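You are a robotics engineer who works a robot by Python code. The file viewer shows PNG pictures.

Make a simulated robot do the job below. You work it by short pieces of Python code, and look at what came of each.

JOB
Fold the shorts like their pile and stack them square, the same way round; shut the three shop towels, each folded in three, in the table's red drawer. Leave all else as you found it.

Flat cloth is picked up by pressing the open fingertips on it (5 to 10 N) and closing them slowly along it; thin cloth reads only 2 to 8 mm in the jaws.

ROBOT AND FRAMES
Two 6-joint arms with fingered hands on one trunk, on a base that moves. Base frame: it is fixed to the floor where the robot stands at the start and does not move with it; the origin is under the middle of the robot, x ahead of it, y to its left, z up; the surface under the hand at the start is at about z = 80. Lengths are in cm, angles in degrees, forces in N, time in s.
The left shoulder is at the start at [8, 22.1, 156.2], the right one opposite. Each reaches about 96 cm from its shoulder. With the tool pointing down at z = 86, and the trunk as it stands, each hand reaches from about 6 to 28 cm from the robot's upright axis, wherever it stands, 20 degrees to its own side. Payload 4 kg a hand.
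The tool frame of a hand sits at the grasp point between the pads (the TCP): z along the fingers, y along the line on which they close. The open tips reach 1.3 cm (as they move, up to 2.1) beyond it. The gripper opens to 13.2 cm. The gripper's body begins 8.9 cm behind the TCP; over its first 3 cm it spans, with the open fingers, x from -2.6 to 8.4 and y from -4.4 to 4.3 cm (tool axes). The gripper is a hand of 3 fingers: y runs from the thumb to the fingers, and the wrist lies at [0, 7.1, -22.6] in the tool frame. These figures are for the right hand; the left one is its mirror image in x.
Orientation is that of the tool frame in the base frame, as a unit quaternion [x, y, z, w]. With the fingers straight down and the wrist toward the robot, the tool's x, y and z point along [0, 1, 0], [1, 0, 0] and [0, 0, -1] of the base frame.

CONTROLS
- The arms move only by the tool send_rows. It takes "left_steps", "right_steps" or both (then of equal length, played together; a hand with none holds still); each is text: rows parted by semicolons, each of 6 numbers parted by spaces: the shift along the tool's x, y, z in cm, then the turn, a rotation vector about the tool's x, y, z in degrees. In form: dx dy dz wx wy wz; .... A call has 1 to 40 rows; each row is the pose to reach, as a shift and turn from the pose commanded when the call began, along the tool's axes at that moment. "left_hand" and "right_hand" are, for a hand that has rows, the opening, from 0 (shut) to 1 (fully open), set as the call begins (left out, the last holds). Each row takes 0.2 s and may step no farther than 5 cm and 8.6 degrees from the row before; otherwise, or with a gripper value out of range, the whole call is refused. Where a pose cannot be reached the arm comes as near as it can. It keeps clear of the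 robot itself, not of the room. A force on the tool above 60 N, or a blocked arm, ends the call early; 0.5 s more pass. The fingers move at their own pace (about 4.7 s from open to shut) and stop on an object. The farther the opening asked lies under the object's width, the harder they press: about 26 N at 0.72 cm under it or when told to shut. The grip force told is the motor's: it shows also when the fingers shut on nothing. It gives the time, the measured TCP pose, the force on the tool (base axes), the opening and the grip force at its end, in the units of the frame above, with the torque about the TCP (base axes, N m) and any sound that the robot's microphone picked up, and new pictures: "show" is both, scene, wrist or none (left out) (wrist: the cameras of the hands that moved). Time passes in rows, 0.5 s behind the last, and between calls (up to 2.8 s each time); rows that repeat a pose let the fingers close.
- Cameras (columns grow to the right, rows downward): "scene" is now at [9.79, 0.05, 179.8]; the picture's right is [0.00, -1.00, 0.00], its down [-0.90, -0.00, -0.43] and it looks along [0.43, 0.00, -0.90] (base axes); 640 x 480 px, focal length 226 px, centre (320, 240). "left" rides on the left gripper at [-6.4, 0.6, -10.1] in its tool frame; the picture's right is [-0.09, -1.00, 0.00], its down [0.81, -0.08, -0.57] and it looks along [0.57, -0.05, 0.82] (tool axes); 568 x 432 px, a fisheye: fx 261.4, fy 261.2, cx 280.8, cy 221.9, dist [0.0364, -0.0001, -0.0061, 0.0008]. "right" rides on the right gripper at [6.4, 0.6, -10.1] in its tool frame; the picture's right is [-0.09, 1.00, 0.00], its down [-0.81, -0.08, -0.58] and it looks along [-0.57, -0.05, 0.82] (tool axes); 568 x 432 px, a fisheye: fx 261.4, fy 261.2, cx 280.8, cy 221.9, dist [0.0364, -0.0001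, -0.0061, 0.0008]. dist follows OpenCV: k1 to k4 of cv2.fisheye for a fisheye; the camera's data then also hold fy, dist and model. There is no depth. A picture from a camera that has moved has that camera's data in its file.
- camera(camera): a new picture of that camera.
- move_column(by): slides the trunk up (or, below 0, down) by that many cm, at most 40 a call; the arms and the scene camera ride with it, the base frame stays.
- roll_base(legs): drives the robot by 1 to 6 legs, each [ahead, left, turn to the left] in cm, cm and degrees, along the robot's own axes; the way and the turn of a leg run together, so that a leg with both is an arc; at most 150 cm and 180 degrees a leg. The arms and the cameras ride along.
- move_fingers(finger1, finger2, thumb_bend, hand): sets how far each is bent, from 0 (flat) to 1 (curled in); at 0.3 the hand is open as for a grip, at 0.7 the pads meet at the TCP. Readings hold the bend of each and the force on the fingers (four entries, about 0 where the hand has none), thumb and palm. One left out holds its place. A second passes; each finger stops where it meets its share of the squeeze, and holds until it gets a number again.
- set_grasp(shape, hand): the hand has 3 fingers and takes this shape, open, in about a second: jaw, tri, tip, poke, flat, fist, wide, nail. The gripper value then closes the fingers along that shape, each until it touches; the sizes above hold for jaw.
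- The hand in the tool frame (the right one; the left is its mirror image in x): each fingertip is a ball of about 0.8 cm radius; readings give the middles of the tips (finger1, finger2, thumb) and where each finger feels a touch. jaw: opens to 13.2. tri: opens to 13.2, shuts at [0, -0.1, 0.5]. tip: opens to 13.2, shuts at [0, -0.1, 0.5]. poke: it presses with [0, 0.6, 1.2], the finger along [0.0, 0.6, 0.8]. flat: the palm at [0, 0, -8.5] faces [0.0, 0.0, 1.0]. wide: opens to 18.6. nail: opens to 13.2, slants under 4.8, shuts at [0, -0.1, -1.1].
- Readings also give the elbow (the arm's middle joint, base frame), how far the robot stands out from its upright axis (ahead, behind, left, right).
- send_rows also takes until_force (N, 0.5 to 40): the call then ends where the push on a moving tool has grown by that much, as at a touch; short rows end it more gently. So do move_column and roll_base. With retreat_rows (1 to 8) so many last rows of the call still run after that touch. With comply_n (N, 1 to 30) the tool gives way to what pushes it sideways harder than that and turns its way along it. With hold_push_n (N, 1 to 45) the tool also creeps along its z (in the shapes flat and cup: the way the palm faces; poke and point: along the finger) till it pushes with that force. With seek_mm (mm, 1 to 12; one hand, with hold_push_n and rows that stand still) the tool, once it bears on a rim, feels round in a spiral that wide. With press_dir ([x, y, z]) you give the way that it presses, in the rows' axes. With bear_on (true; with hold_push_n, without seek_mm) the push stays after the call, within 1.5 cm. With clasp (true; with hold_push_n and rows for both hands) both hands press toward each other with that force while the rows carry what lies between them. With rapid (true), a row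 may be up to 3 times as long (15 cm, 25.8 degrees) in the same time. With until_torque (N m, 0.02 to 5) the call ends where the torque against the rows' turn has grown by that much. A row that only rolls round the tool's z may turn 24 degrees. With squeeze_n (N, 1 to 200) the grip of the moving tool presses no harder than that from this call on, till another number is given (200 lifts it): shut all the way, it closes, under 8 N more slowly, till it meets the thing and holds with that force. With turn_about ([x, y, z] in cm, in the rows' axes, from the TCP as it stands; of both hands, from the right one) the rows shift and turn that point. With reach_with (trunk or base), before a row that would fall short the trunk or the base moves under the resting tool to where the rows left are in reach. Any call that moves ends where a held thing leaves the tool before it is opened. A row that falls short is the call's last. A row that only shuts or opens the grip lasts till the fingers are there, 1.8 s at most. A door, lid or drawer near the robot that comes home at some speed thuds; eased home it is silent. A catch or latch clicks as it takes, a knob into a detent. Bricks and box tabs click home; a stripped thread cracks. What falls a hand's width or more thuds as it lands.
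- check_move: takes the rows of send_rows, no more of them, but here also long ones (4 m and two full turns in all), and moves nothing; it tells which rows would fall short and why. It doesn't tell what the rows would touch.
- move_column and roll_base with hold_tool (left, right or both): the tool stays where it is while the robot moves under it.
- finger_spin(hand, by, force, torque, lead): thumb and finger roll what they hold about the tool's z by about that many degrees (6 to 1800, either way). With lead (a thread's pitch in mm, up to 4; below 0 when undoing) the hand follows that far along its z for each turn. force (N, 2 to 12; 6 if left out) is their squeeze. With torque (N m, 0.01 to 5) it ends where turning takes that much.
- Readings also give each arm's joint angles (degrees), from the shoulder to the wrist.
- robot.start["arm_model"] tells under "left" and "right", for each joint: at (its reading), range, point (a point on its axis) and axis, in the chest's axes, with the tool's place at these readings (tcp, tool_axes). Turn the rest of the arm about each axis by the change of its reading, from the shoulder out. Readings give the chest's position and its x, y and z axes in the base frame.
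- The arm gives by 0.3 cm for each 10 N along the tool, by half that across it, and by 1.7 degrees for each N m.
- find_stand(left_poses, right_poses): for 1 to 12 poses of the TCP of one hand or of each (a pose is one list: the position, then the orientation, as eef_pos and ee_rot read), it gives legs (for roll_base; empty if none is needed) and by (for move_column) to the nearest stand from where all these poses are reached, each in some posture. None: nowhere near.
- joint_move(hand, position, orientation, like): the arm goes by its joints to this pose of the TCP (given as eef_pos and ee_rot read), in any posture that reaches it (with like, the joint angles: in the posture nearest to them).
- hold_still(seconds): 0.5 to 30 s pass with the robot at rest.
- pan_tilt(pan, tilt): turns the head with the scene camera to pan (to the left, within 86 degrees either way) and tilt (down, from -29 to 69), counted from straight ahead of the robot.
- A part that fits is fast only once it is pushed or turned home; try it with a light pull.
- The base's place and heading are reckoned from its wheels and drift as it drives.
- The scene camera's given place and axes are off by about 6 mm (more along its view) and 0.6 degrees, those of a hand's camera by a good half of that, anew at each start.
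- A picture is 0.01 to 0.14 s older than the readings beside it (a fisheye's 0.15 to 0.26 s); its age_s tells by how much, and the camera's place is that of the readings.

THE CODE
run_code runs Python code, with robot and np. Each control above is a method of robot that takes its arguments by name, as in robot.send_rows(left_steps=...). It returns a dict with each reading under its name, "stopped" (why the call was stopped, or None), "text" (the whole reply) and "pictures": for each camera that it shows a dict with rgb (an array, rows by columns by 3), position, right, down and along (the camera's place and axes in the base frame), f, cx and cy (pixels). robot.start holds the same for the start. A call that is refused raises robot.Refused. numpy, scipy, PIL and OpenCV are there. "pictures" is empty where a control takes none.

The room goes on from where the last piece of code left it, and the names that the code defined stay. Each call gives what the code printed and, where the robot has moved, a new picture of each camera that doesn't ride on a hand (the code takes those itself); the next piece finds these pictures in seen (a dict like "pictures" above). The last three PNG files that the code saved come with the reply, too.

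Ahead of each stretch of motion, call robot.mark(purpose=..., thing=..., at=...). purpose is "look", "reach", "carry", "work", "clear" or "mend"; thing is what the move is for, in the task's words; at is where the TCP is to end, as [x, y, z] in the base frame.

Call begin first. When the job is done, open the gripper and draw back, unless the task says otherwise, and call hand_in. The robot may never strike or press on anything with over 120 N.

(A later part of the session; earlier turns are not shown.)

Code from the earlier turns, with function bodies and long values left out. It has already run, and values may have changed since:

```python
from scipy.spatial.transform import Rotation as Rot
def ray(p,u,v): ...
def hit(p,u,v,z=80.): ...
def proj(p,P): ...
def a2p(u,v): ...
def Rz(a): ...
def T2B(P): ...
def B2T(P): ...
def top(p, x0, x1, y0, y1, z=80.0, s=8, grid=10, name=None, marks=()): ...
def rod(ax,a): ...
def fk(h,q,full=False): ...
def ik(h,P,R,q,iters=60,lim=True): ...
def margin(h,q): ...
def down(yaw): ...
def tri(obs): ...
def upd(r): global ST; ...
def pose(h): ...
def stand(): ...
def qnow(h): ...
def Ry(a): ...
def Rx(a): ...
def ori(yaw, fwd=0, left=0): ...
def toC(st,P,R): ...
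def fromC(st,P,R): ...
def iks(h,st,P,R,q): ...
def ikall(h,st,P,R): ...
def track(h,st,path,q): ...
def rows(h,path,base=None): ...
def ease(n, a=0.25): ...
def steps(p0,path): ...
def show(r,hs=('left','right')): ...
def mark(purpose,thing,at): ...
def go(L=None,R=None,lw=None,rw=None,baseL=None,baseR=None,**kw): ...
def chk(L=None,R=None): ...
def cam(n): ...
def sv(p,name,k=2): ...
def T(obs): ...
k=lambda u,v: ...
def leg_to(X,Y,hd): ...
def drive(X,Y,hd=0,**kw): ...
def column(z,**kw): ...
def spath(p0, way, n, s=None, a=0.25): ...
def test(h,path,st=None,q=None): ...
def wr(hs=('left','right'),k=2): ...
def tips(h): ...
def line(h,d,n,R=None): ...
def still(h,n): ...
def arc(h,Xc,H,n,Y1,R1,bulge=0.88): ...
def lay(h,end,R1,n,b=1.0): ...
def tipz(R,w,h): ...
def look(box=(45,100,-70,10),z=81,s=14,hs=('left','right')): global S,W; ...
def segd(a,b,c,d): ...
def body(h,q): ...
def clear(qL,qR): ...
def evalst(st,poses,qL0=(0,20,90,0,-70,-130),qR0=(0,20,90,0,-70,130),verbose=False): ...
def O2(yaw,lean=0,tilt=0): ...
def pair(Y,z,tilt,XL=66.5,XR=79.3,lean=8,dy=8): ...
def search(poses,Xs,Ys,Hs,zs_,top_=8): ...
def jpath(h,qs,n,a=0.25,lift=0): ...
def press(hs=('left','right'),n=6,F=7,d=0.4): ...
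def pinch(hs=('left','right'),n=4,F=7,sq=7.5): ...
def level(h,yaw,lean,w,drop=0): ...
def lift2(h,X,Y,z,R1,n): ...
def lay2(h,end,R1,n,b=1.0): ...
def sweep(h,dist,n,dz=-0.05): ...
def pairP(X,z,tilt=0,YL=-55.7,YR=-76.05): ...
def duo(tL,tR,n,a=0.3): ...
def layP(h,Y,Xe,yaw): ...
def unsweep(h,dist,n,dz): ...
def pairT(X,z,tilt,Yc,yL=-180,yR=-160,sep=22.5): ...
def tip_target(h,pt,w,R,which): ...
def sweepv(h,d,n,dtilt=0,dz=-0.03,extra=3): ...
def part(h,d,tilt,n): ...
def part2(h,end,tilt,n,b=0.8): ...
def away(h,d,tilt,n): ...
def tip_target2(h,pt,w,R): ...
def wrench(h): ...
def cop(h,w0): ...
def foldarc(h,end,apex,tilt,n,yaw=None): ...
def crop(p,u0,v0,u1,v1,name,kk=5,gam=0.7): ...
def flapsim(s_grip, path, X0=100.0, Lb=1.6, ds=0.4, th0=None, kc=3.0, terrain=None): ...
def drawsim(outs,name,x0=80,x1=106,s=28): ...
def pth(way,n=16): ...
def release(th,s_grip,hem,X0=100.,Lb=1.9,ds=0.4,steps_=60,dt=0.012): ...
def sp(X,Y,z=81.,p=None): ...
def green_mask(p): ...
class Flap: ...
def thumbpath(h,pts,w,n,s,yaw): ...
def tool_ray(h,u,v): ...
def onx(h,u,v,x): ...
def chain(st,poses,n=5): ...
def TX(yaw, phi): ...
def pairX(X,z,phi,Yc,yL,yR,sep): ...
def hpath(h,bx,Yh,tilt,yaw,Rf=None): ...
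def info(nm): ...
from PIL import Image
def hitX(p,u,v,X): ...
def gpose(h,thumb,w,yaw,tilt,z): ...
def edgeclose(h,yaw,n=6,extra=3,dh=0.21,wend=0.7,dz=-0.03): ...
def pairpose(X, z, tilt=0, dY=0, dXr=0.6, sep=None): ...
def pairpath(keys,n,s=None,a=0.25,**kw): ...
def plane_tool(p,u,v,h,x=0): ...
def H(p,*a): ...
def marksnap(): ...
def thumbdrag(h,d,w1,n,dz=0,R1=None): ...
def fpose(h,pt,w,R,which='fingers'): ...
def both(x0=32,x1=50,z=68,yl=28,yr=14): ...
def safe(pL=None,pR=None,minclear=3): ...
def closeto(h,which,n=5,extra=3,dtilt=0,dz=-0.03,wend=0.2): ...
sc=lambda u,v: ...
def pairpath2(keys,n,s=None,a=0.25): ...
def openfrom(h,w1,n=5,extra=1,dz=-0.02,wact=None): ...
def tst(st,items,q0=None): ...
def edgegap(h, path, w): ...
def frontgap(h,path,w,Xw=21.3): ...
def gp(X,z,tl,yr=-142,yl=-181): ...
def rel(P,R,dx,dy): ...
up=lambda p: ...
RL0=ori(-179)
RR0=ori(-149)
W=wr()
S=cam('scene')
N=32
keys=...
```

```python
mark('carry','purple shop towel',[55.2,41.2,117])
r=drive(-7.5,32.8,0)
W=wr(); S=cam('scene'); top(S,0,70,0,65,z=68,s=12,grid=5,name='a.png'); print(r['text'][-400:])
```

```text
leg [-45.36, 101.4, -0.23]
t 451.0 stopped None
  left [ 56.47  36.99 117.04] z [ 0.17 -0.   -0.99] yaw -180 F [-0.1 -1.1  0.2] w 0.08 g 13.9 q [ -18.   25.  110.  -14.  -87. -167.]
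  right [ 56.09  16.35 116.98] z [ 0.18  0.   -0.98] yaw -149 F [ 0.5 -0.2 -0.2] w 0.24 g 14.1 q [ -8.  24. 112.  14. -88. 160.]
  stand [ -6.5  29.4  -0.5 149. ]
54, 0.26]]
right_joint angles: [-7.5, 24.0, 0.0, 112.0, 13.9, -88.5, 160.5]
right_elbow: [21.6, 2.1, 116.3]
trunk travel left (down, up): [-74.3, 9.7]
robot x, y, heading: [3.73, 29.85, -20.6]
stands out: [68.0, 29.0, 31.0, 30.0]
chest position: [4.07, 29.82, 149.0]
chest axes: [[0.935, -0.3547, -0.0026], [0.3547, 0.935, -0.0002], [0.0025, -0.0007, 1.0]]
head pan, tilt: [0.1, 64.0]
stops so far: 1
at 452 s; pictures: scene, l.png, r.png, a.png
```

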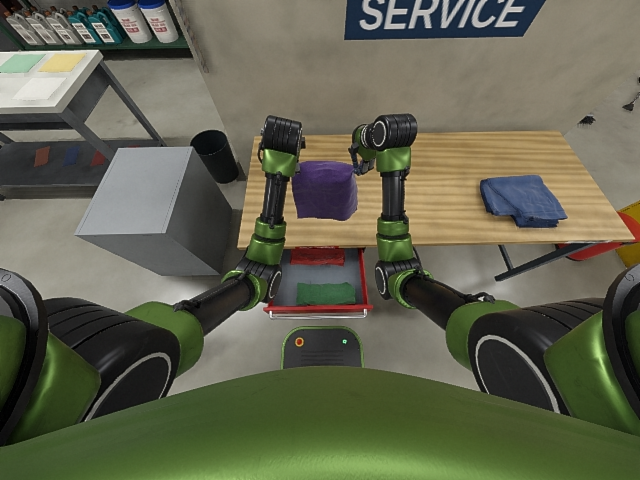

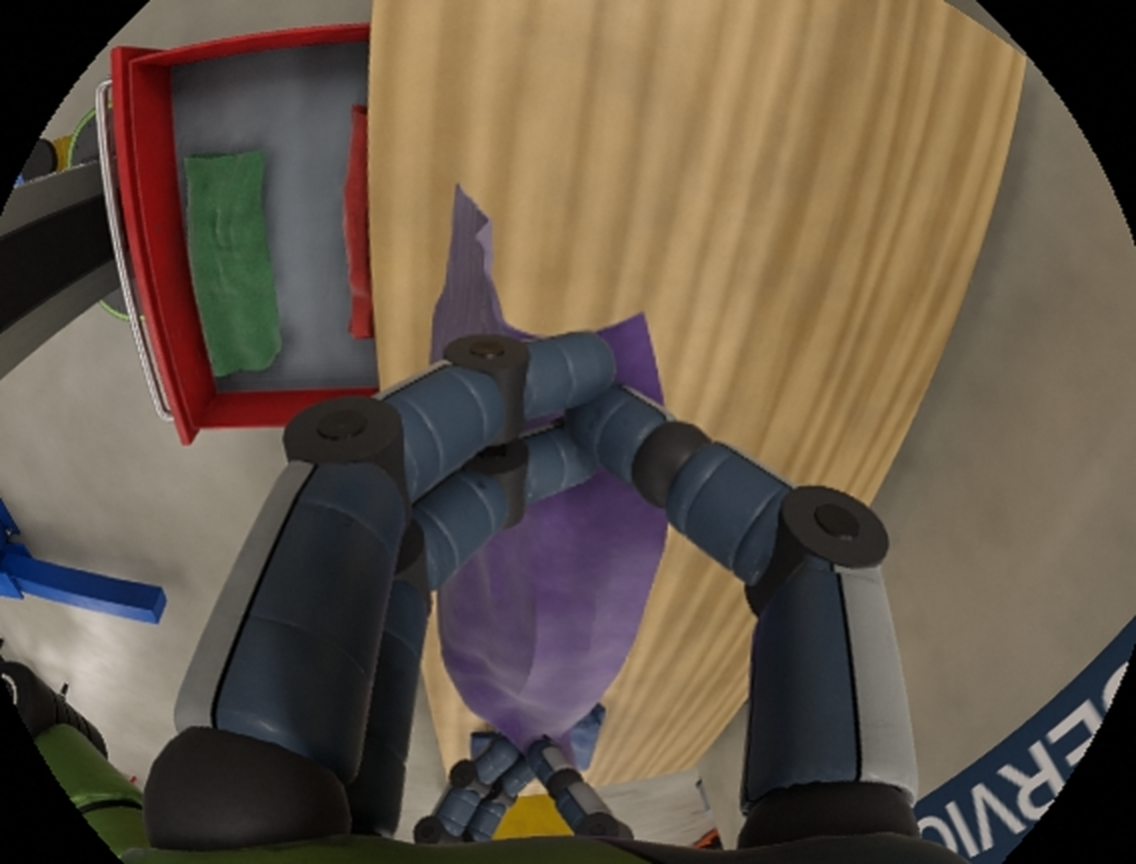

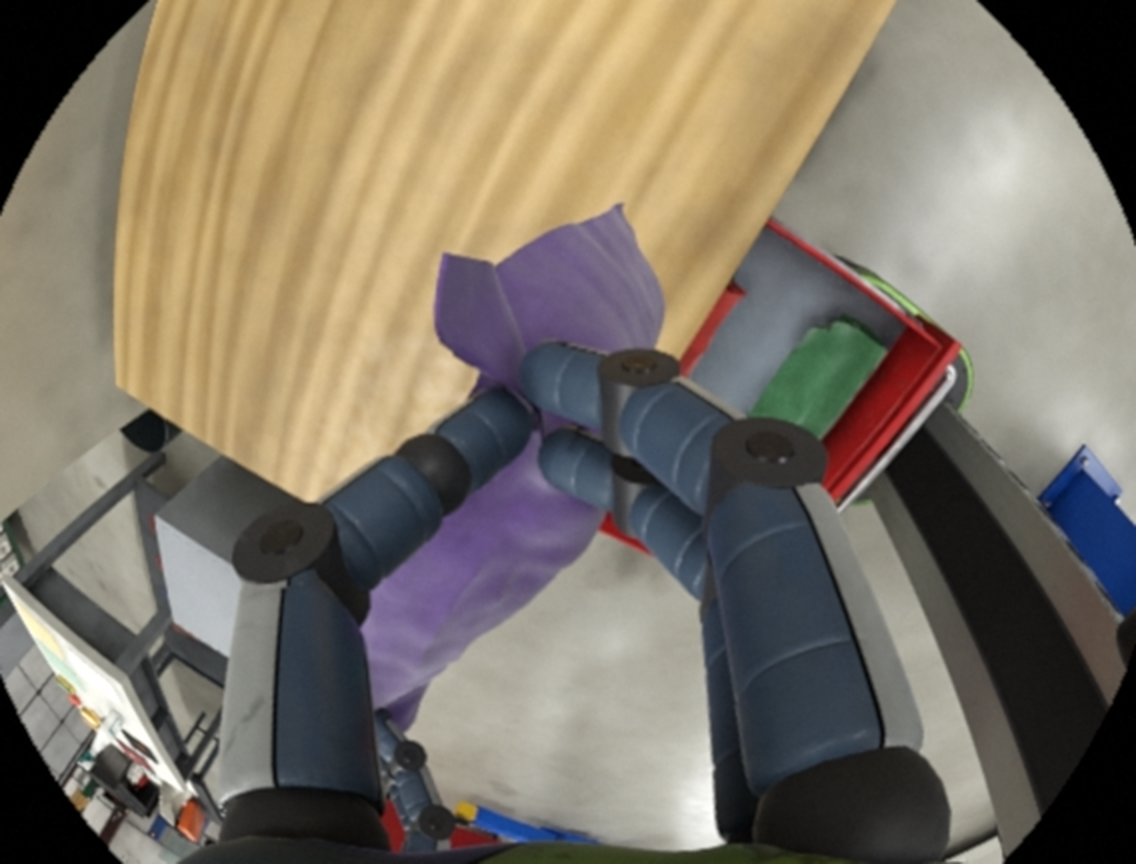

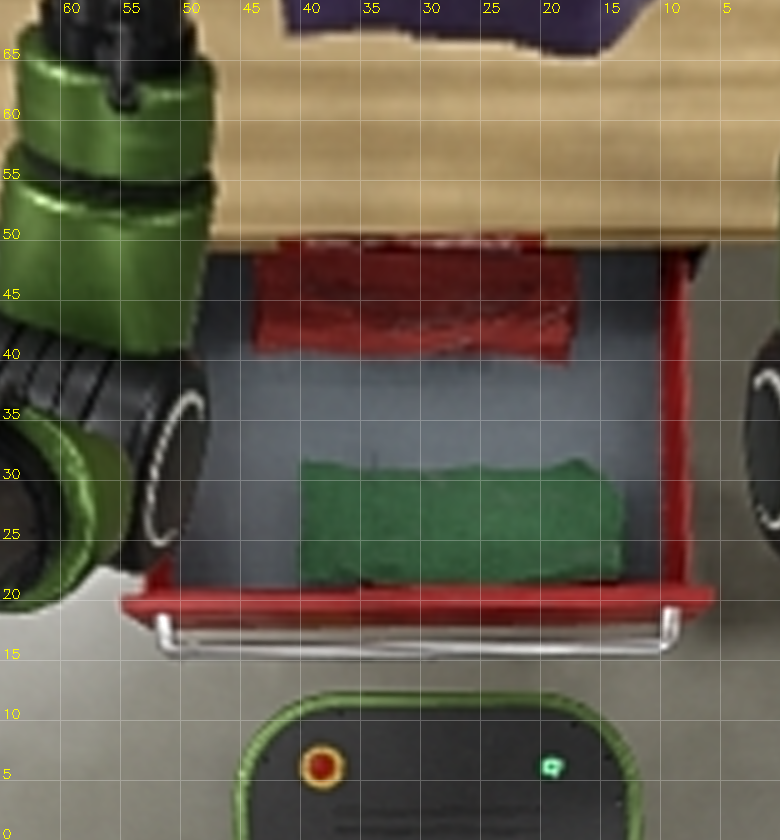

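```python
print('green',H(W['left'],(186,157,67.5),(262,151,67.5),(272,260,67.5),(281,345,67.5),(216,378,67.5)))
print('red',H(W['left'],(352,106,67.8),(344,220,67.8),(349,333,67.8)))
print('edge',H(W['left'],(372,10,80.2),(369,150,80.2),(377,380,80.2)),H(W['right'],(890,5,80.2),(768,218,80.2),(682,355,80.2)))
print('floor',H(W['left'],(173,66,67),(217,393,67),(368,41,67),(377,387,67)))
print('bar',H(W['left'],(100,95,74),(118,250,74),(160,405,74)))
print('R green',H(W['right'],(886,349,67.5),(840,318,67.5),(810,328,67.5),(752,412,67.5)),'red',H(W['right'],(746,292,67.8),(693,372,67.8)))
top(W['left'],10,60,5,60,z=67.6,s=16,grid=5,name='a.png')
```

```text
green [(22.5, 40.7, 67.5), (32.0, 40.2, 67.5), (32.0, 27.6, 67.5), (31.6, 16.7, 67.5), (21.5, 12.5, 67.5)]
red [(42.2, 44.4, 67.8), (41.1, 31.9, 67.8), (40.7, 18.1, 67.8)]
edge [(46.1, 52.3, 80.2), (46.2, 40.4, 80.2), (45.8, 18.2, 80.2)] [(46.1, -13.6, 80.2), (45.9, 9.6, 80.2), (46.0, 24.7, 80.2)]
floor [(21.2, 51.3, 67.0), (20.8, 10.0, 67.0), (43.6, 51.4, 67.0), (43.4, 10.1, 67.0)]
bar [(15.9, 49.3, 74.0), (15.8, 32.3, 74.0), (16.0, 12.6, 74.0)]
R green [(21.3, 14.3, 67.5), (29.0, 14.5, 67.5), (31.5, 17.5, 67.5), (31.2, 30.5, 67.5)] red [(40.6, 18.0, 67.8), (40.8, 29.6, 67.8)]
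at 452 s; pictures: a.png
```

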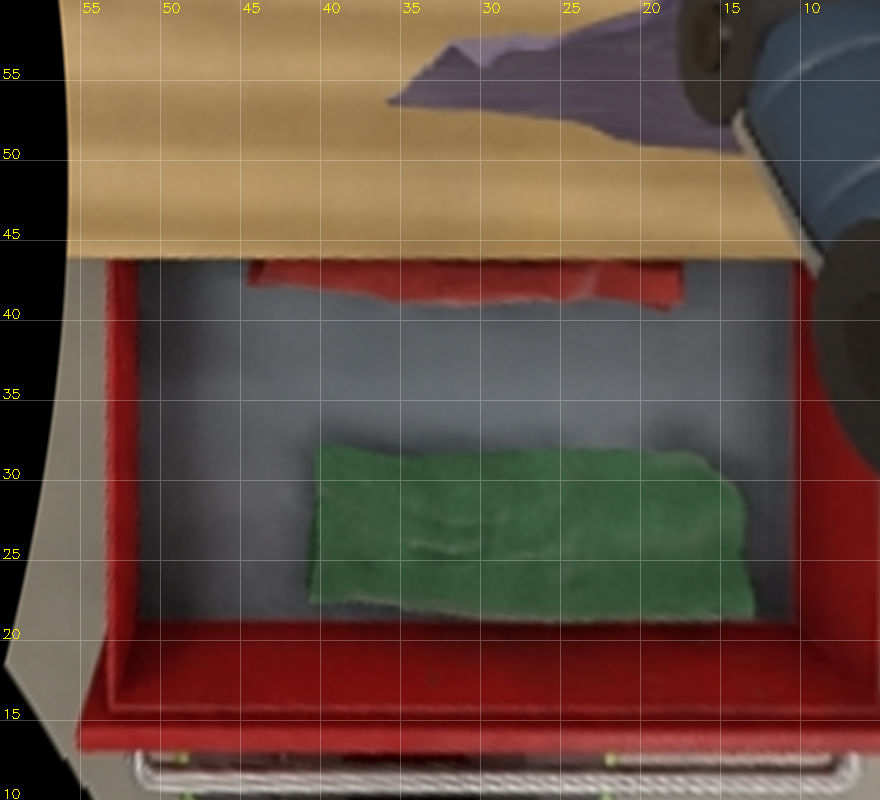

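```python
PL0=pose('left')[0].copy(); PR0=pose('right')[0].copy()
print(PL0,PR0)
S=cam('scene')
print('hem',[tuple(B2T(hit(S,220+u/4-0.5,120+v/4-0.5,z)).round(1)) for u,v,z in [(310,395,89.2),(400,395,89.5),(440,402,89.8),(500,405,90),(530,390,90.5),(550,358,91)]])
N=31.8
keys=[(N-3,96.4,8),(N-2,93.4,13),(N+2.4,89.2,15),(N+9,85.5,15),(N+8,82,15),(N+4.6,79.7,14),(N+2.5,76.3,12),(N+2.4,73.8,10),(N+3.3,71.8,9),(N+5,70.3,7),(N+6.5,68.4,6)]
for dY,cz in [(3,149),(3,145),(3,142),(2,149),(2,145),(4,149)]:
    st=stand().copy(); st[3]=cz
    out=[]
    for h,Y,R0 in (('left',PL0[1]+dY,RL0),('right',PR0[1]+dY,RR0)):
        P,R=pose(h); p0=(P+[0,0,cz-149],R)
        way=[(np.array([x,Y,z]),Ry(-t)@R0) for x,z,t in keys]
        path=spath(p0,[(np.array([40,Y,110]),Ry(-10)@R0)]+way[:1],14)+spath(way[0],way[1:],30)
        q,e=track(h,st,path,qnow(h)); out.append((q,e))
    print(dY,cz,'err',[o[1].max().round(2) for o in out],'marg',[round(min(margin(h,x) for x in o[0]),1) for h,o in zip(('left','right'),out)],'clear',round(min(clear(a,b) for a,b in zip(out[0][0],out[1][0])),1))
    print('   L',out[0][0].min(0).round(),out[0][0].max(0).round()); print('   R',out[1][0].min(0).round(),out[1][0].max(0).round())
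```

```text
[ 56.47436356  36.99048879 117.04      ] [ 56.09301135  16.34592847 116.98      ]
hem [(np.float64(53.9), np.float64(38.8), np.float64(89.2)), (np.float64(53.6), np.float64(29.1), np.float64(89.5)), (np.float64(52.6), np.float64(24.9), np.float64(89.8)), (np.float64(52.0), np.float64(18.5), np.float64(90.0)), (np.float64(53.5), np.float64(15.3), np.float64(90.5)), (np.float64(57.2), np.float64(13.0), np.float64(91.0))]
3 149 err [np.float64(0.02), np.float64(0.08)] marg [np.float64(5.0), np.float64(0.0)] clear 10.4
   L [ -35.  -28.   59.  -50.  -89. -167.] [ -18.   25.  136.  -14.  -22. -115.]
   R [-26. -29.  59.  -1. -89. 137.] [ -8.  23. 136.  31. -16. 172.]
3 145 err [np.float64(0.01), np.float64(0.05)] marg [np.float64(4.7), np.float64(0.0)] clear 10.4
   L [ -35.  -28.   72.  -41.  -92. -167.] [ -18.   25.  141.  -14.  -28. -125.]
   R [-26. -28.  72.  -0. -92. 148.] [ -8.  23. 141.  21. -23. 172.]
3 142 err [np.float64(0.01), np.float64(0.06)] marg [np.float64(2.1), np.float64(0.0)] clear 10.4
   L [ -35.  -27.   80.  -37.  -97. -168.] [ -18.   25.  145.  -14.  -33. -130.]
   R [-26. -28.  80.  -0. -97. 152.] [ -8.  23. 145.  17. -28. 172.]
2 149 err [np.float64(0.02), np.float64(0.02)] marg [np.float64(5.0), np.float64(3.4)] clear 10.4
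   L [ -37.  -27.   59.  -52.  -89. -167.] [ -18.   25.  135.  -14.  -23. -112.]
   R [-23. -29.  60.   2. -89. 133.] [ -8.  23. 136.  35. -17. 169.]
2 145 err [np.float64(0.01), np.float64(0.02)] marg [np.float64(5.0), np.float64(2.9)] clear 10.4
   L [ -37.  -27.   71.  -42.  -92. -167.] [ -18.   25.  141.  -14.  -29. -122.]
   R [-23. -29.  72.   2. -92. 144.] [ -8.  23. 142.  24. -24. 169.]
4 149 err [np.float64(0.02), np.float64(1.46)] marg [np.float64(4.7), np.float64(0.0)] clear 10.4
   L [ -32.  -29.   60.  -49.  -89. -167.] [ -18.   25.  136.  -14.  -21. -117.]
   R [-29. -28.  59.  -3. -89. 142.] [ -8.  23. 135.  27. -15. 172.]
at 453 s; pictures: none, as the robot has not moved
```

```python
def pp3(keys,n,s=None,a=0.25):
    # keys: X,z,tilt,dY,dXr,dzr
    ps=[]
    for X,z,t,dY,dXr,dzr in keys:
        l,r_=pairpose(X,z,t,dY,dXr); ps.append((l,(r_[0]+[0,0,dzr],r_[1])))
    if s is None:
        pts=[pose('left')]+[p[0] for p in ps]
        d=[np.linalg.norm(pts[i+1][0]-pts[i][0])+0.1*np.degrees(Rot.from_matrix(pts[i][1].T@pts[i+1][1]).magnitude())+1e-3 for i in range(len(pts)-1)]
        s=np.r_[0,np.cumsum(d)]; s=s/s[-1]
    return spath(pose('left'),[p[0] for p in ps],n,s=s,a=a),spath(pose('right'),[p[1] for p in ps],n,s=s,a=a)
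pL,pR=pp3([(42,112.5,10,1.2,0.2,-0.5),(31.5,104,9,2,0.4,-1),(N-3,96.6,8,2,0.4,-1)],19,a=0.35)
if safe(pL,pR):
    mark('carry','purple shop towel',pL[-1][0])
    r=go(pL,pR)
    W=wr(); S=cam('scene'); top(S,10,60,5,60,z=67.6,s=16,grid=5,name='a.png')
```

```text
OK every row is in reach | err 0.01 0.01 margin 5.0 4.1 clear 10.4
t 457.8 stopped None
  left [28.83 38.98 96.62] z [ 0.14  0.   -0.99] yaw -179 F [ 0.3 -0.8  0.4] w 0.08 g 13.7 q [ -35.  -26.  129.  -30.  -65. -140.]
  right [29.22 18.26 95.63] z [ 0.14  0.   -0.99] yaw -149 F [ 0.4  0.5 -0.2] w 0.24 g 14.0 q [-22. -27. 129.   5. -55. 168.]
  stand [ -6.8  29.4  -0.5 149. ]
at 458 s; pictures: scene, l.png, r.png, a.png
```

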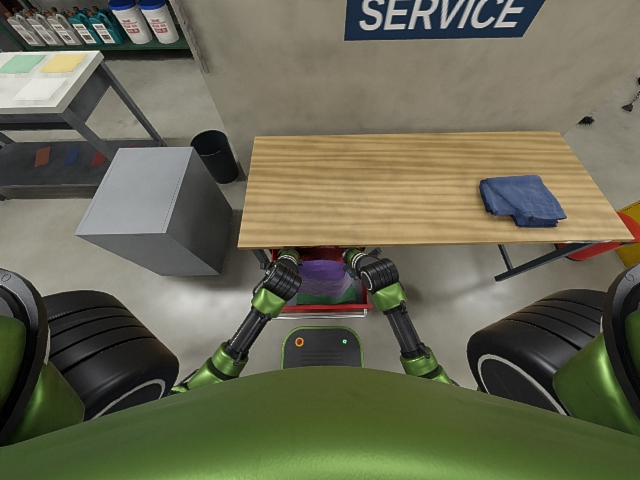

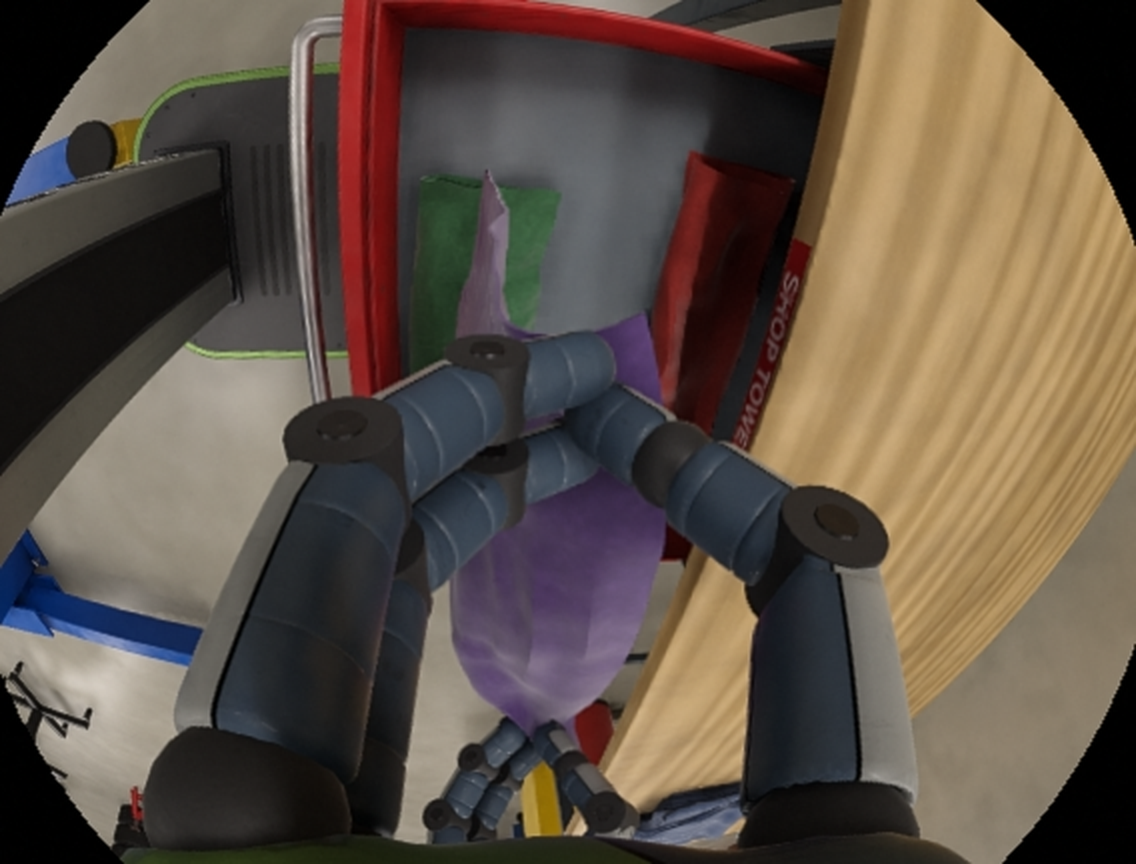

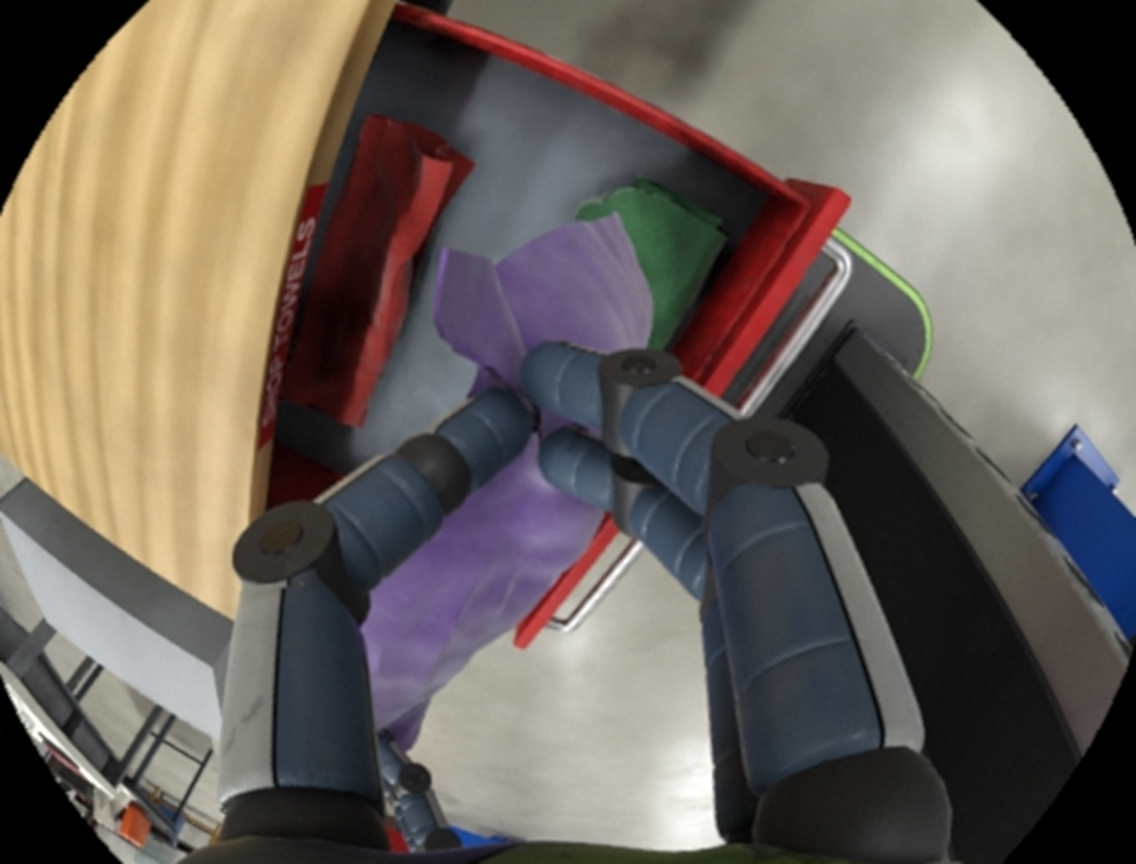

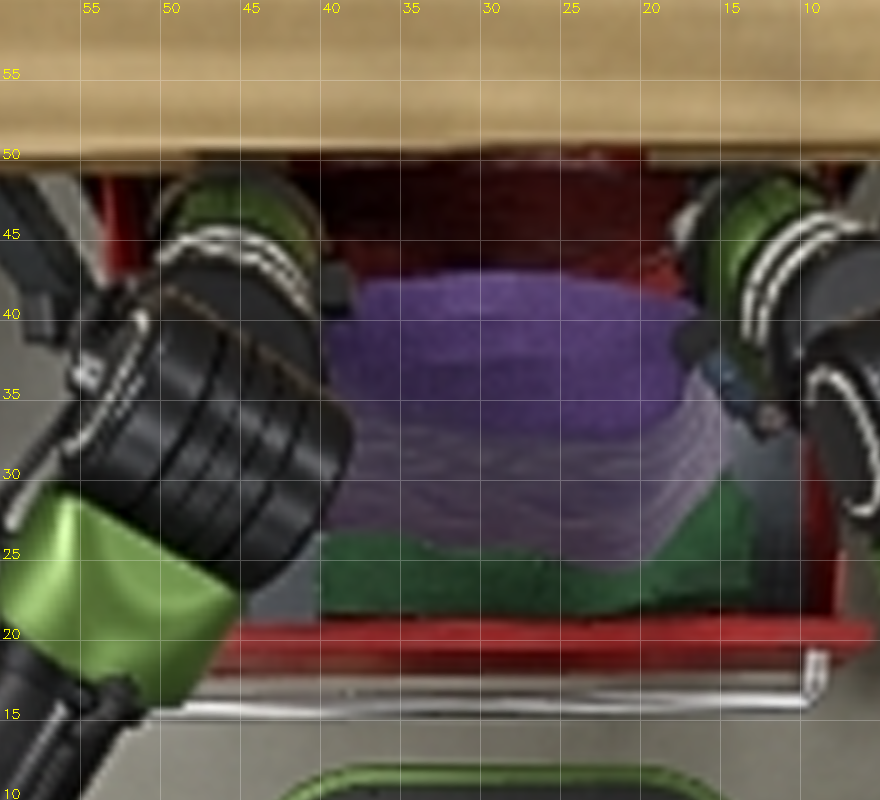

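```python
pL,pR=pp3([(N-2.2,93.8,12,2,0.5,-1),(N+2.6,89.7,15,2,0.7,-1),(N+8.2,86.2,15,2,0.8,-1)],13,a=0.25)
if safe(pL,pR):
    mark('work','purple shop towel',pL[-1][0])
    r=go(pL,pR)
    W=wr(); S=cam('scene'); top(S,10,60,5,60,z=67.6,s=16,grid=5,name='a.png')
```

```text
OK every row is in reach | err 0.01 0.01 margin 18.4 4.4 clear 11.0
t 460.9 stopped None
  left [40.04 39.   86.15] z [ 0.26  0.   -0.97] yaw -179 F [-0.2 -0.5 -0.7] w 0.08 g 14.8 q [ -25.  -14.  101.  -34.  -40. -136.]
  right [40.84 18.39 85.16] z [ 0.26 -0.   -0.97] yaw -148 F [-0.2 -0.5 -0.3] w 0.26 g 13.7 q [-15. -13.  99.  14. -34. 153.]
  stand [ -6.7  29.4  -0.5 149. ]
at 461 s; pictures: scene, l.png, r.png, a.png
```

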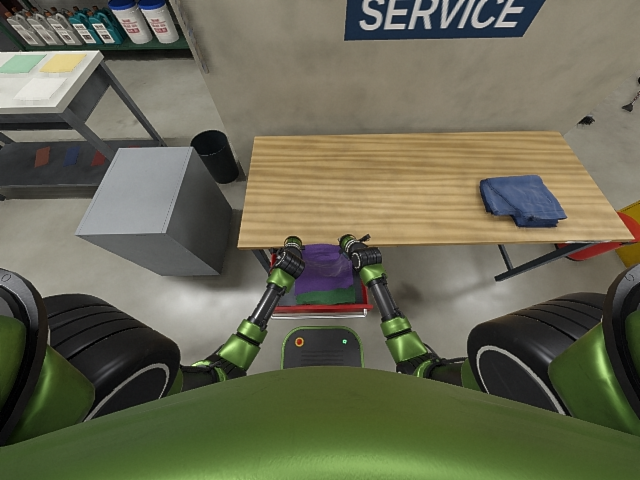

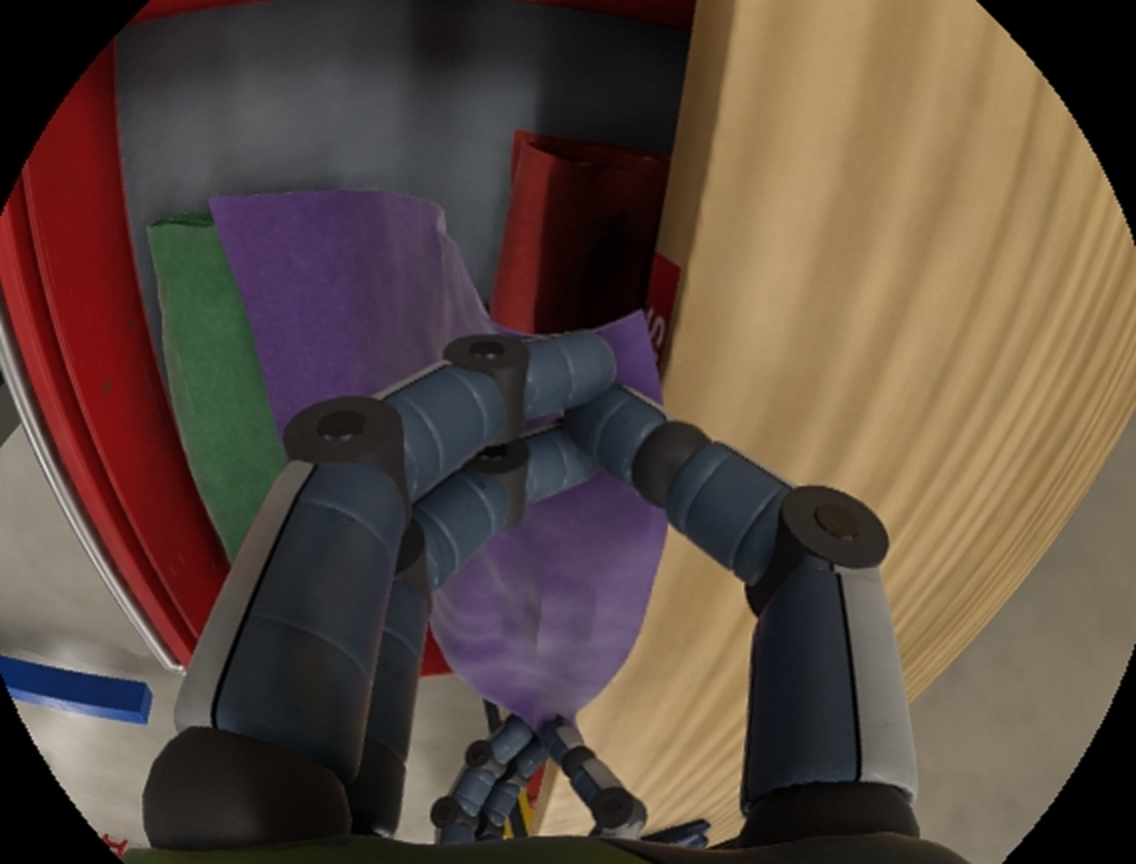

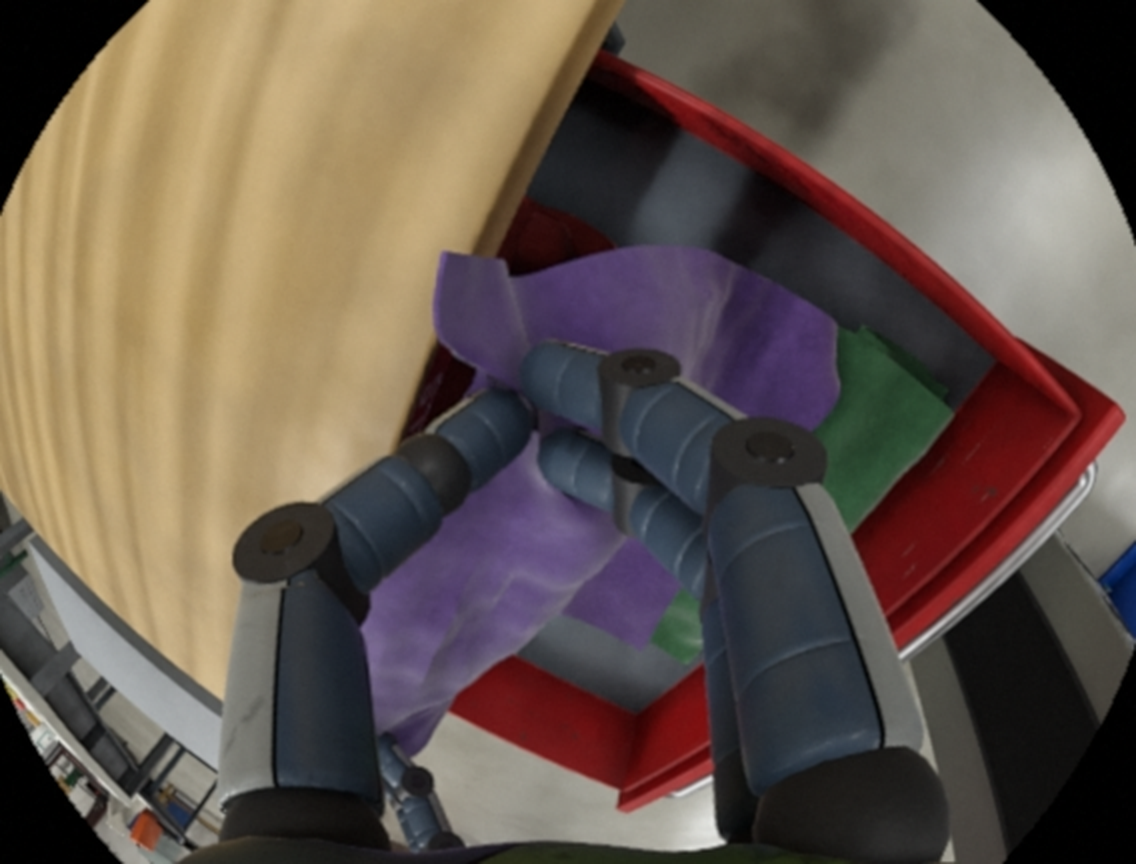

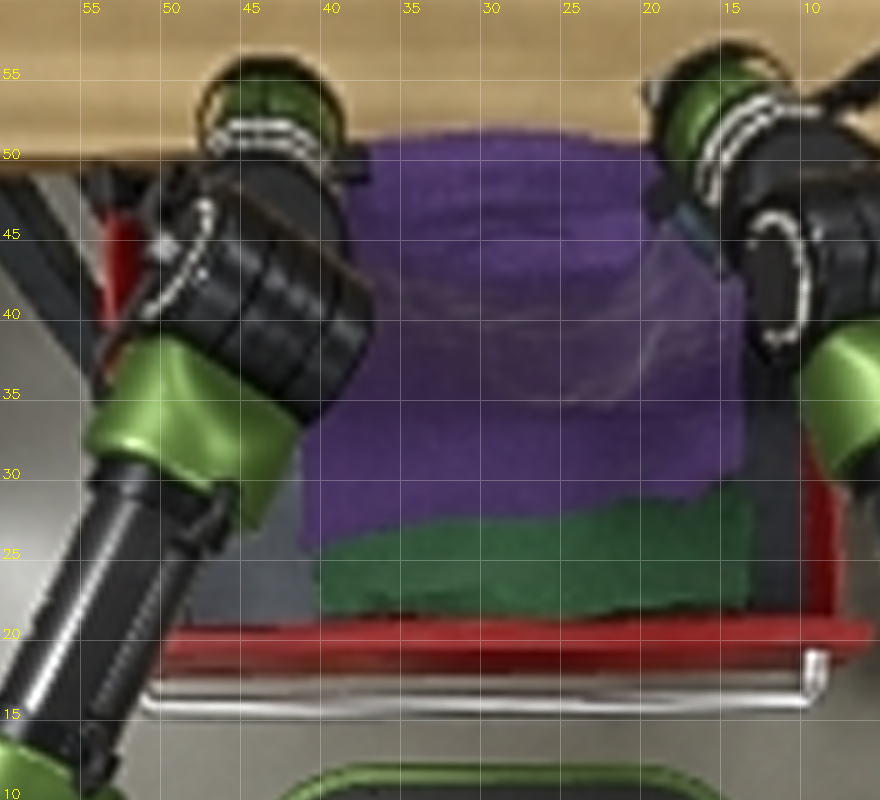

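```python
print('L hem',H(W['left'],(210,199,67.8),(245,320,68),(281,450,68),(345,191,67.1),(435,202,70)))
print('R hem',H(W['right'],(836,323,67.6),(838,395,68),(815,428,68),(727,260,67.6),(640,649,67.8),(683,588,68)))
crop(W['right'],660,200,960,480,'r.png',kk=7)
top(W['left'],18,50,10,50,z=67.6,s=20,grid=2,name='l.png')
top(W['right'],18,50,5,45,z=67.6,s=20,grid=2,name='a.png')
```

```text
L hem [(26.2, 41.7, 67.8), (27.3, 34.9, 68.0), (27.9, 26.0, 68.0), (33.3, 41.4, 67.1), (37.9, 41.2, 70.0)]
R hem [(30.6, 14.5, 67.6), (28.1, 17.6, 68.0), (27.9, 20.0, 68.0), (37.5, 14.9, 67.6), (26.1, 42.5, 67.8), (27.4, 34.7, 68.0)]
at 461 s; pictures: r.png, l.png, a.png
```

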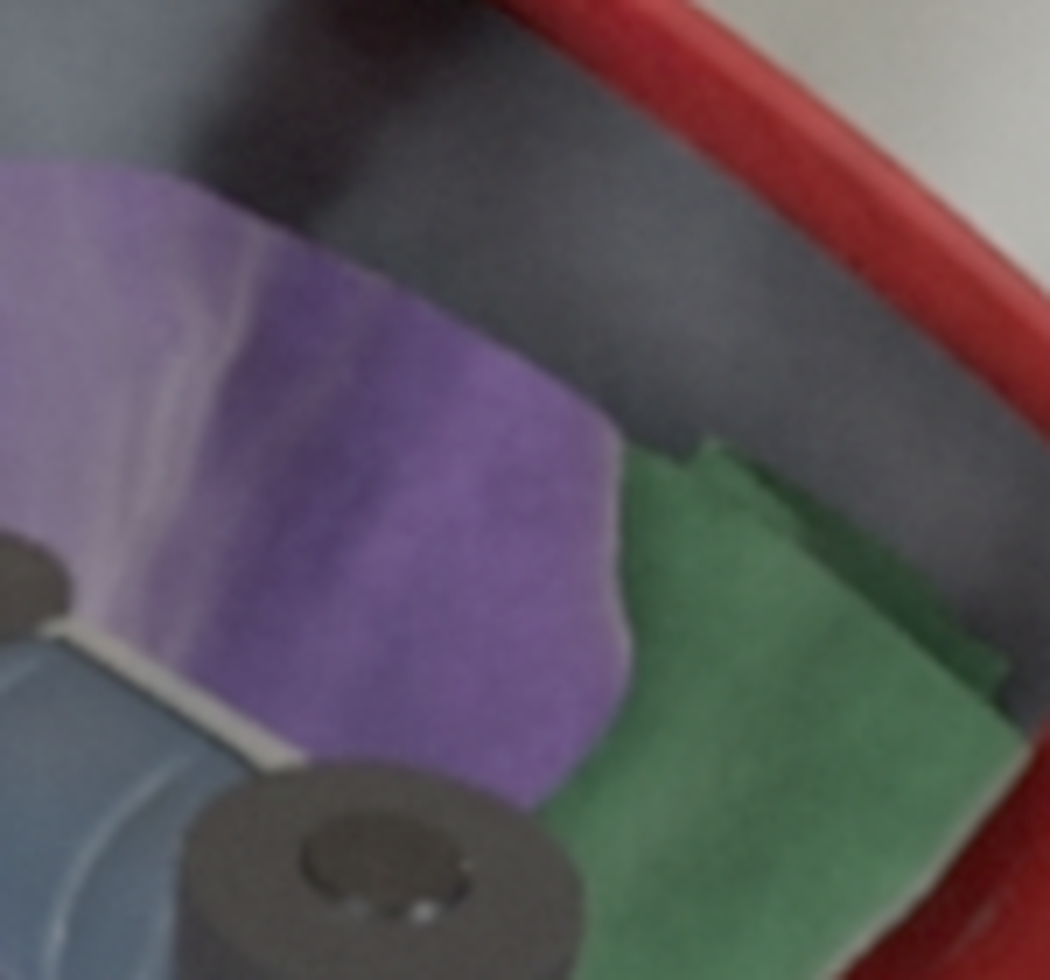

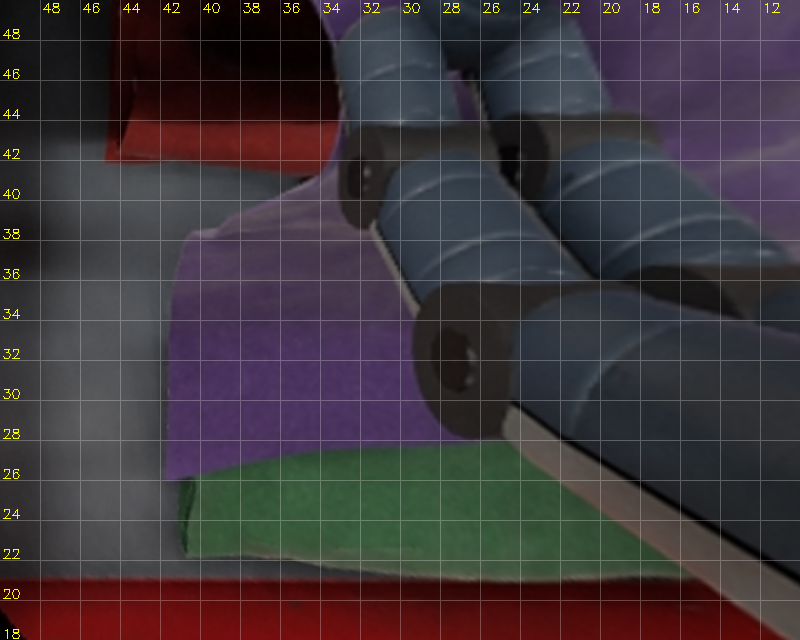

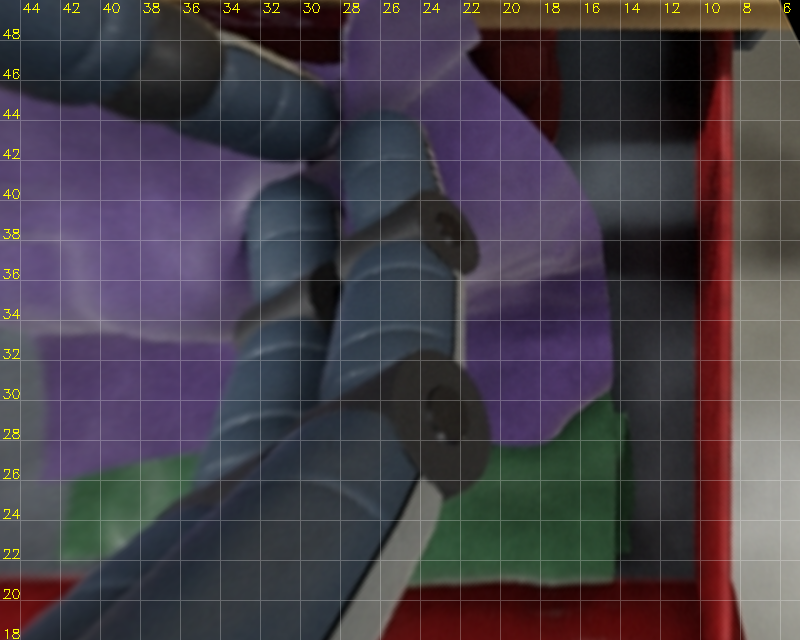

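```python
from scipy.optimize import minimize
class Cl:
    def __init__(s,L=27.5,Lg=1.4,mu=0.6,n=50,ang=35):
        s.L=L;s.n=n;s.ds=L/n;s.B=Lg**3;s.mu=mu;s.ang=ang;s.th=np.full(n,-np.pi/2);s.Nn=np.zeros(n);s.xp=None
    def pts(s,th,P):
        return P[0]+np.cumsum(np.cos(th))*s.ds,P[1]+np.cumsum(np.sin(th))*s.ds
    def step(s,X,z,tilt,it=2):
        # cloth leaves the pinch toward the robot, 'ang' degrees below horizontal (+tilt)
        P=np.array([X+0.9*np.sin(np.radians(tilt)),z-0.9-67.1]); a0=-np.pi+np.radians(s.ang+tilt); kc=300
        if s.xp is None: s.xp=s.pts(s.th,P)[0]
        for _ in range(it):
            def E(th):
                x,zz=s.pts(th,P); d=np.diff(np.r_[a0,th]); pen=np.minimum(zz,0); u=x-s.xp; sq=np.sqrt(u*u+0.0004)
                e=s.B/(2*s.ds)*(d@d)+s.ds*zz.sum()+kc/2*(pen@pen)+(s.mu*s.Nn*sq).sum()
                gz=s.ds+kc*pen; gx=s.mu*s.Nn*u/sq
                Gz=np.cumsum(gz[::-1])[::-1]; Gx=np.cumsum(gx[::-1])[::-1]
                g=s.ds*(-np.sin(th)*Gx+np.cos(th)*Gz)+s.B/s.ds*(d-np.r_[d[1:],0])
                return e,g
            s.th=minimize(E,s.th,jac=True,method='BFGS',options=dict(maxiter=400,gtol=1e-3)).x
            x,zz=s.pts(s.th,P); s.Nn=0.3*s.Nn+0.7*(-kc*np.minimum(zz,0))
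        s.xp=x; s.x,s.z=np.r_[P[0],x],np.r_[P[1],zz]
    def run(s,a,keys,step=0.35):
        a=np.array(a,float)
        for b in keys:
            b=np.array(b,float); m=max(1,int(np.linalg.norm(b[:2]-a[:2])/step))
            for i in range(1,m+1): s.step(*(a+(b-a)*i/m))
            a=b
        return a
import copy,time
from PIL import ImageDraw
def drawcl(shapes,name='a.png',x0=20,x1=52,zt=24,sc=28):
    im=Image.new('RGB',((x1-x0)*sc,(zt+1)*sc),'white'); d=ImageDraw.Draw(im)
    for x in range(x0,x1,2): d.line([((x-x0)*sc,0),((x-x0)*sc,(zt+1)*sc)],fill=(225,225,225)); d.text(((x-x0)*sc+2,zt*sc+8),str(x),fill='black')
    cols=['red','green','blue','orange','purple','black','brown','teal']
    for i,(x,z) in enumerate(shapes): d.line([((a-x0)*sc,(zt-b)*sc) for a,b in zip(x,z)],fill=cols[i%8],width=2)
    im.save(name)
t0=time.time(); res={}
for Lg in (1.2,1.7):
    c=Cl(L=27.7,Lg=Lg,ang=20); c.step(28.83,96.6,8,it=3); print('hang',c.x[-1].round(2),(96.6-c.z[-1]-67.1).round(2))
    c.run((28.83,96.6,8),[(29.6,93.8,12),(34.4,89.7,15),(40,86.15,15)]); print('hem',c.x[-1].round(2),'liftoff',c.x[c.z<0.05].max().round(1)); res[Lg]=c
drawcl([(c.x,c.z) for c in res.values()]); print(time.time()-t0)
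```

```text
hang 28.85 28.59
hem 28.92 liftoff 37.2
hang 28.71 28.57
hem 28.74 liftoff 37.1
0.8163251876831055
at 461 s; pictures: a.png
```

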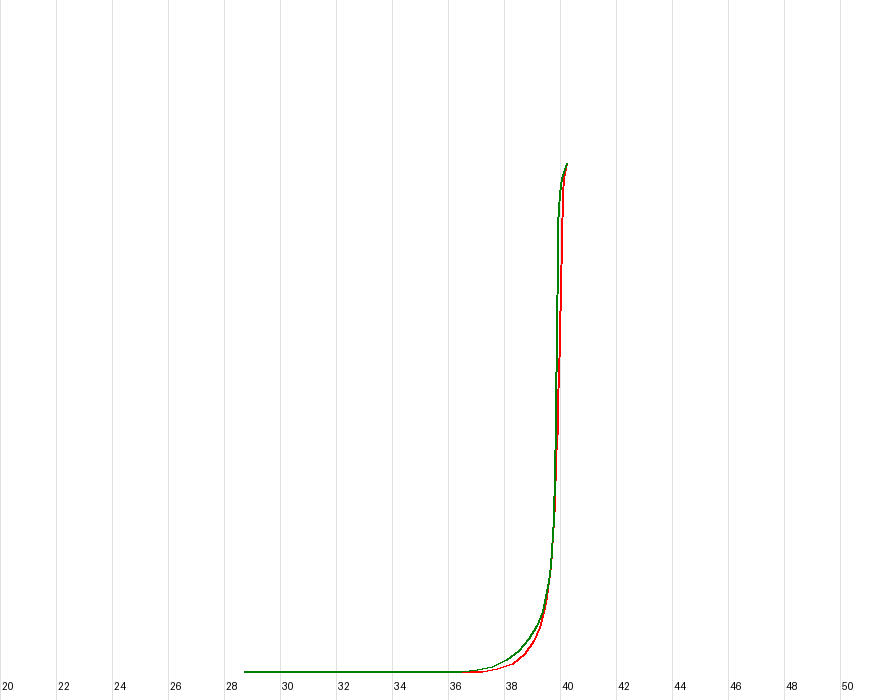

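```python
class Cl2(Cl):
    def __init__(s,L=27.7,Lg=1.4,mu=0.6,n=50,ang=10,kk=12,ls=2.5):
        super().__init__(L,Lg,mu,n,ang); s.Bv=Lg**3+kk*np.exp(-np.arange(n)*s.ds/ls); s.th=np.linspace(-2.4,-1.57,n).clip(-3,-1.57); s.th[8:]=-1.57
    def step(s,X,z,tilt,it=2):
        P=np.array([X+0.6*np.sin(np.radians(tilt)),z-0.7-67.1]); a0=-np.pi+np.radians(s.ang+tilt); kc=300
        if s.xp is None: s.xp=s.pts(s.th,P)[0]
        for _ in range(it):
            def E(th):
                x,zz=s.pts(th,P); d=np.diff(np.r_[a0,th]); pen=np.minimum(zz,0); u=x-s.xp; sq=np.sqrt(u*u+0.0004); m=s.Bv*d/s.ds
                e=0.5*(m@d)+s.ds*zz.sum()+kc/2*(pen@pen)+(s.mu*s.Nn*sq).sum()
                gz=s.ds+kc*pen; gx=s.mu*s.Nn*u/sq
                Gz=np.cumsum(gz[::-1])[::-1]; Gx=np.cumsum(gx[::-1])[::-1]
                return e,s.ds*(-np.sin(th)*Gx+np.cos(th)*Gz)+(m-np.r_[m[1:],0])
            s.th=minimize(E,s.th,jac=True,method='BFGS',options=dict(maxiter=400,gtol=1e-3)).x
            x,zz=s.pts(s.th,P); s.Nn=0.3*s.Nn+0.7*(-kc*np.minimum(zz,0))
        s.xp=x; s.x,s.z=np.r_[P[0],x],np.r_[P[1],zz]
def folds(c):
    dx=np.diff(c.x[::-1]); i=[j+1 for j in range(len(dx)-1) if dx[j]*dx[j+1]<0]
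    return [(round(c.x[::-1][j],1),round(c.z[::-1][j],1),'s%.1f'%(j*c.ds)) for j in i]
res={}
for Lg,kk in ((1.3,300),(1.8,300)):
    c=Cl2(L=27.9,Lg=Lg,kk=kk,ls=1.3); c.step(28.83,96.6,8,it=3); print('hang',c.x[-1].round(2),(96.6-c.z[-1]-67.1).round(2))
    c.run((28.83,96.6,8),[(29.6,93.8,12),(34.4,89.7,15),(40,86.15,15)]); print('hem',c.x[-1].round(2),'liftoff',c.x[c.z<0.05].max().round(1)); res[Lg]=c
    sh=[(c.x,c.z)]; c=copy.deepcopy(c); a=(40,86.15,15)
    for kx in [(43.8,88.3,15),(43.0,84,15),(39.5,81,14),(36,78,12),(34.6,74.5,10),(35.5,72,9),(37.5,70.3,7),(39,68.6,6)]:
        a=c.run(a,[kx]); sh.append((c.x,c.z)); print(kx,'hem %.1f'%c.x[-1],folds(c))
    drawcl(sh,'l.png' if Lg<1.5 else 'r.png')
```

```text
hang 26.49 27.6
hem 27.23 liftoff 34.5
(43.8, 88.3, 15) hem 30.3 []
(43.0, 84, 15) hem 30.3 [(np.float64(41.6), np.float64(1.7), 's12.3'), (np.float64(40.6), np.float64(11.6), 's22.3')]
(39.5, 81, 14) hem 30.3 [(np.float64(41.8), np.float64(0.5), 's11.7'), (np.float64(36.9), np.float64(8.8), 's22.3')]
(36, 78, 12) hem 30.3 [(np.float64(40.2), np.float64(0.4), 's10.0'), (np.float64(33.0), np.float64(5.4), 's21.8')]
(34.6, 74.5, 10) hem 30.3 [(np.float64(40.2), np.float64(0.4), 's10.0'), (np.float64(30.7), np.float64(1.9), 's21.2')]
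(35.5, 72, 9) hem 30.3 [(np.float64(40.2), np.float64(0.4), 's10.0'), (np.float64(30.1), np.float64(0.8), 's21.2')]
(37.5, 70.3, 7) hem 30.3 [(np.float64(40.2), np.float64(0.4), 's10.0'), (np.float64(30.7), np.float64(0.8), 's20.6')]
(39, 68.6, 6) hem 30.3 [(np.float64(40.2), np.float64(0.4), 's10.0'), (np.float64(31.4), np.float64(0.4), 's19.5')]
hang 26.46 27.6
hem 26.88 liftoff 34.1
(43.8, 88.3, 15) hem 30.2 []
(43.0, 84, 15) hem 30.2 [(np.float64(41.7), np.float64(2.2), 's12.8'), (np.float64(40.6), np.float64(11.6), 's22.3')]
(39.5, 81, 14) hem 30.2 [(np.float64(42.2), np.float64(1.3), 's12.8'), (np.float64(37.0), np.float64(9.3), 's22.9')]
(36, 78, 12) hem 30.1 [(np.float64(39.5), np.float64(1.1), 's10.0'), (np.float64(32.6), np.float64(3.8), 's20.1')]
(34.6, 74.5, 10) hem 30.2 [(np.float64(39.5), np.float64(1.1), 's10.0'), (np.float64(30.3), np.float64(2.1), 's21.2')]
(35.5, 72, 9) hem 30.2 [(np.float64(39.5), np.float64(1.0), 's10.0'), (np.float64(29.8), np.float64(1.3), 's21.2')]
(37.5, 70.3, 7) hem 30.2 [(np.float64(39.5), np.float64(1.0), 's10.0'), (np.float64(30.4), np.float64(0.7), 's20.1')]
(39, 68.6, 6) hem 30.2 [(np.float64(39.5), np.float64(1.0), 's10.0'), (np.float64(31.2), np.float64(0.9), 's19.5')]
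at 461 s; pictures: l.png, r.png
```

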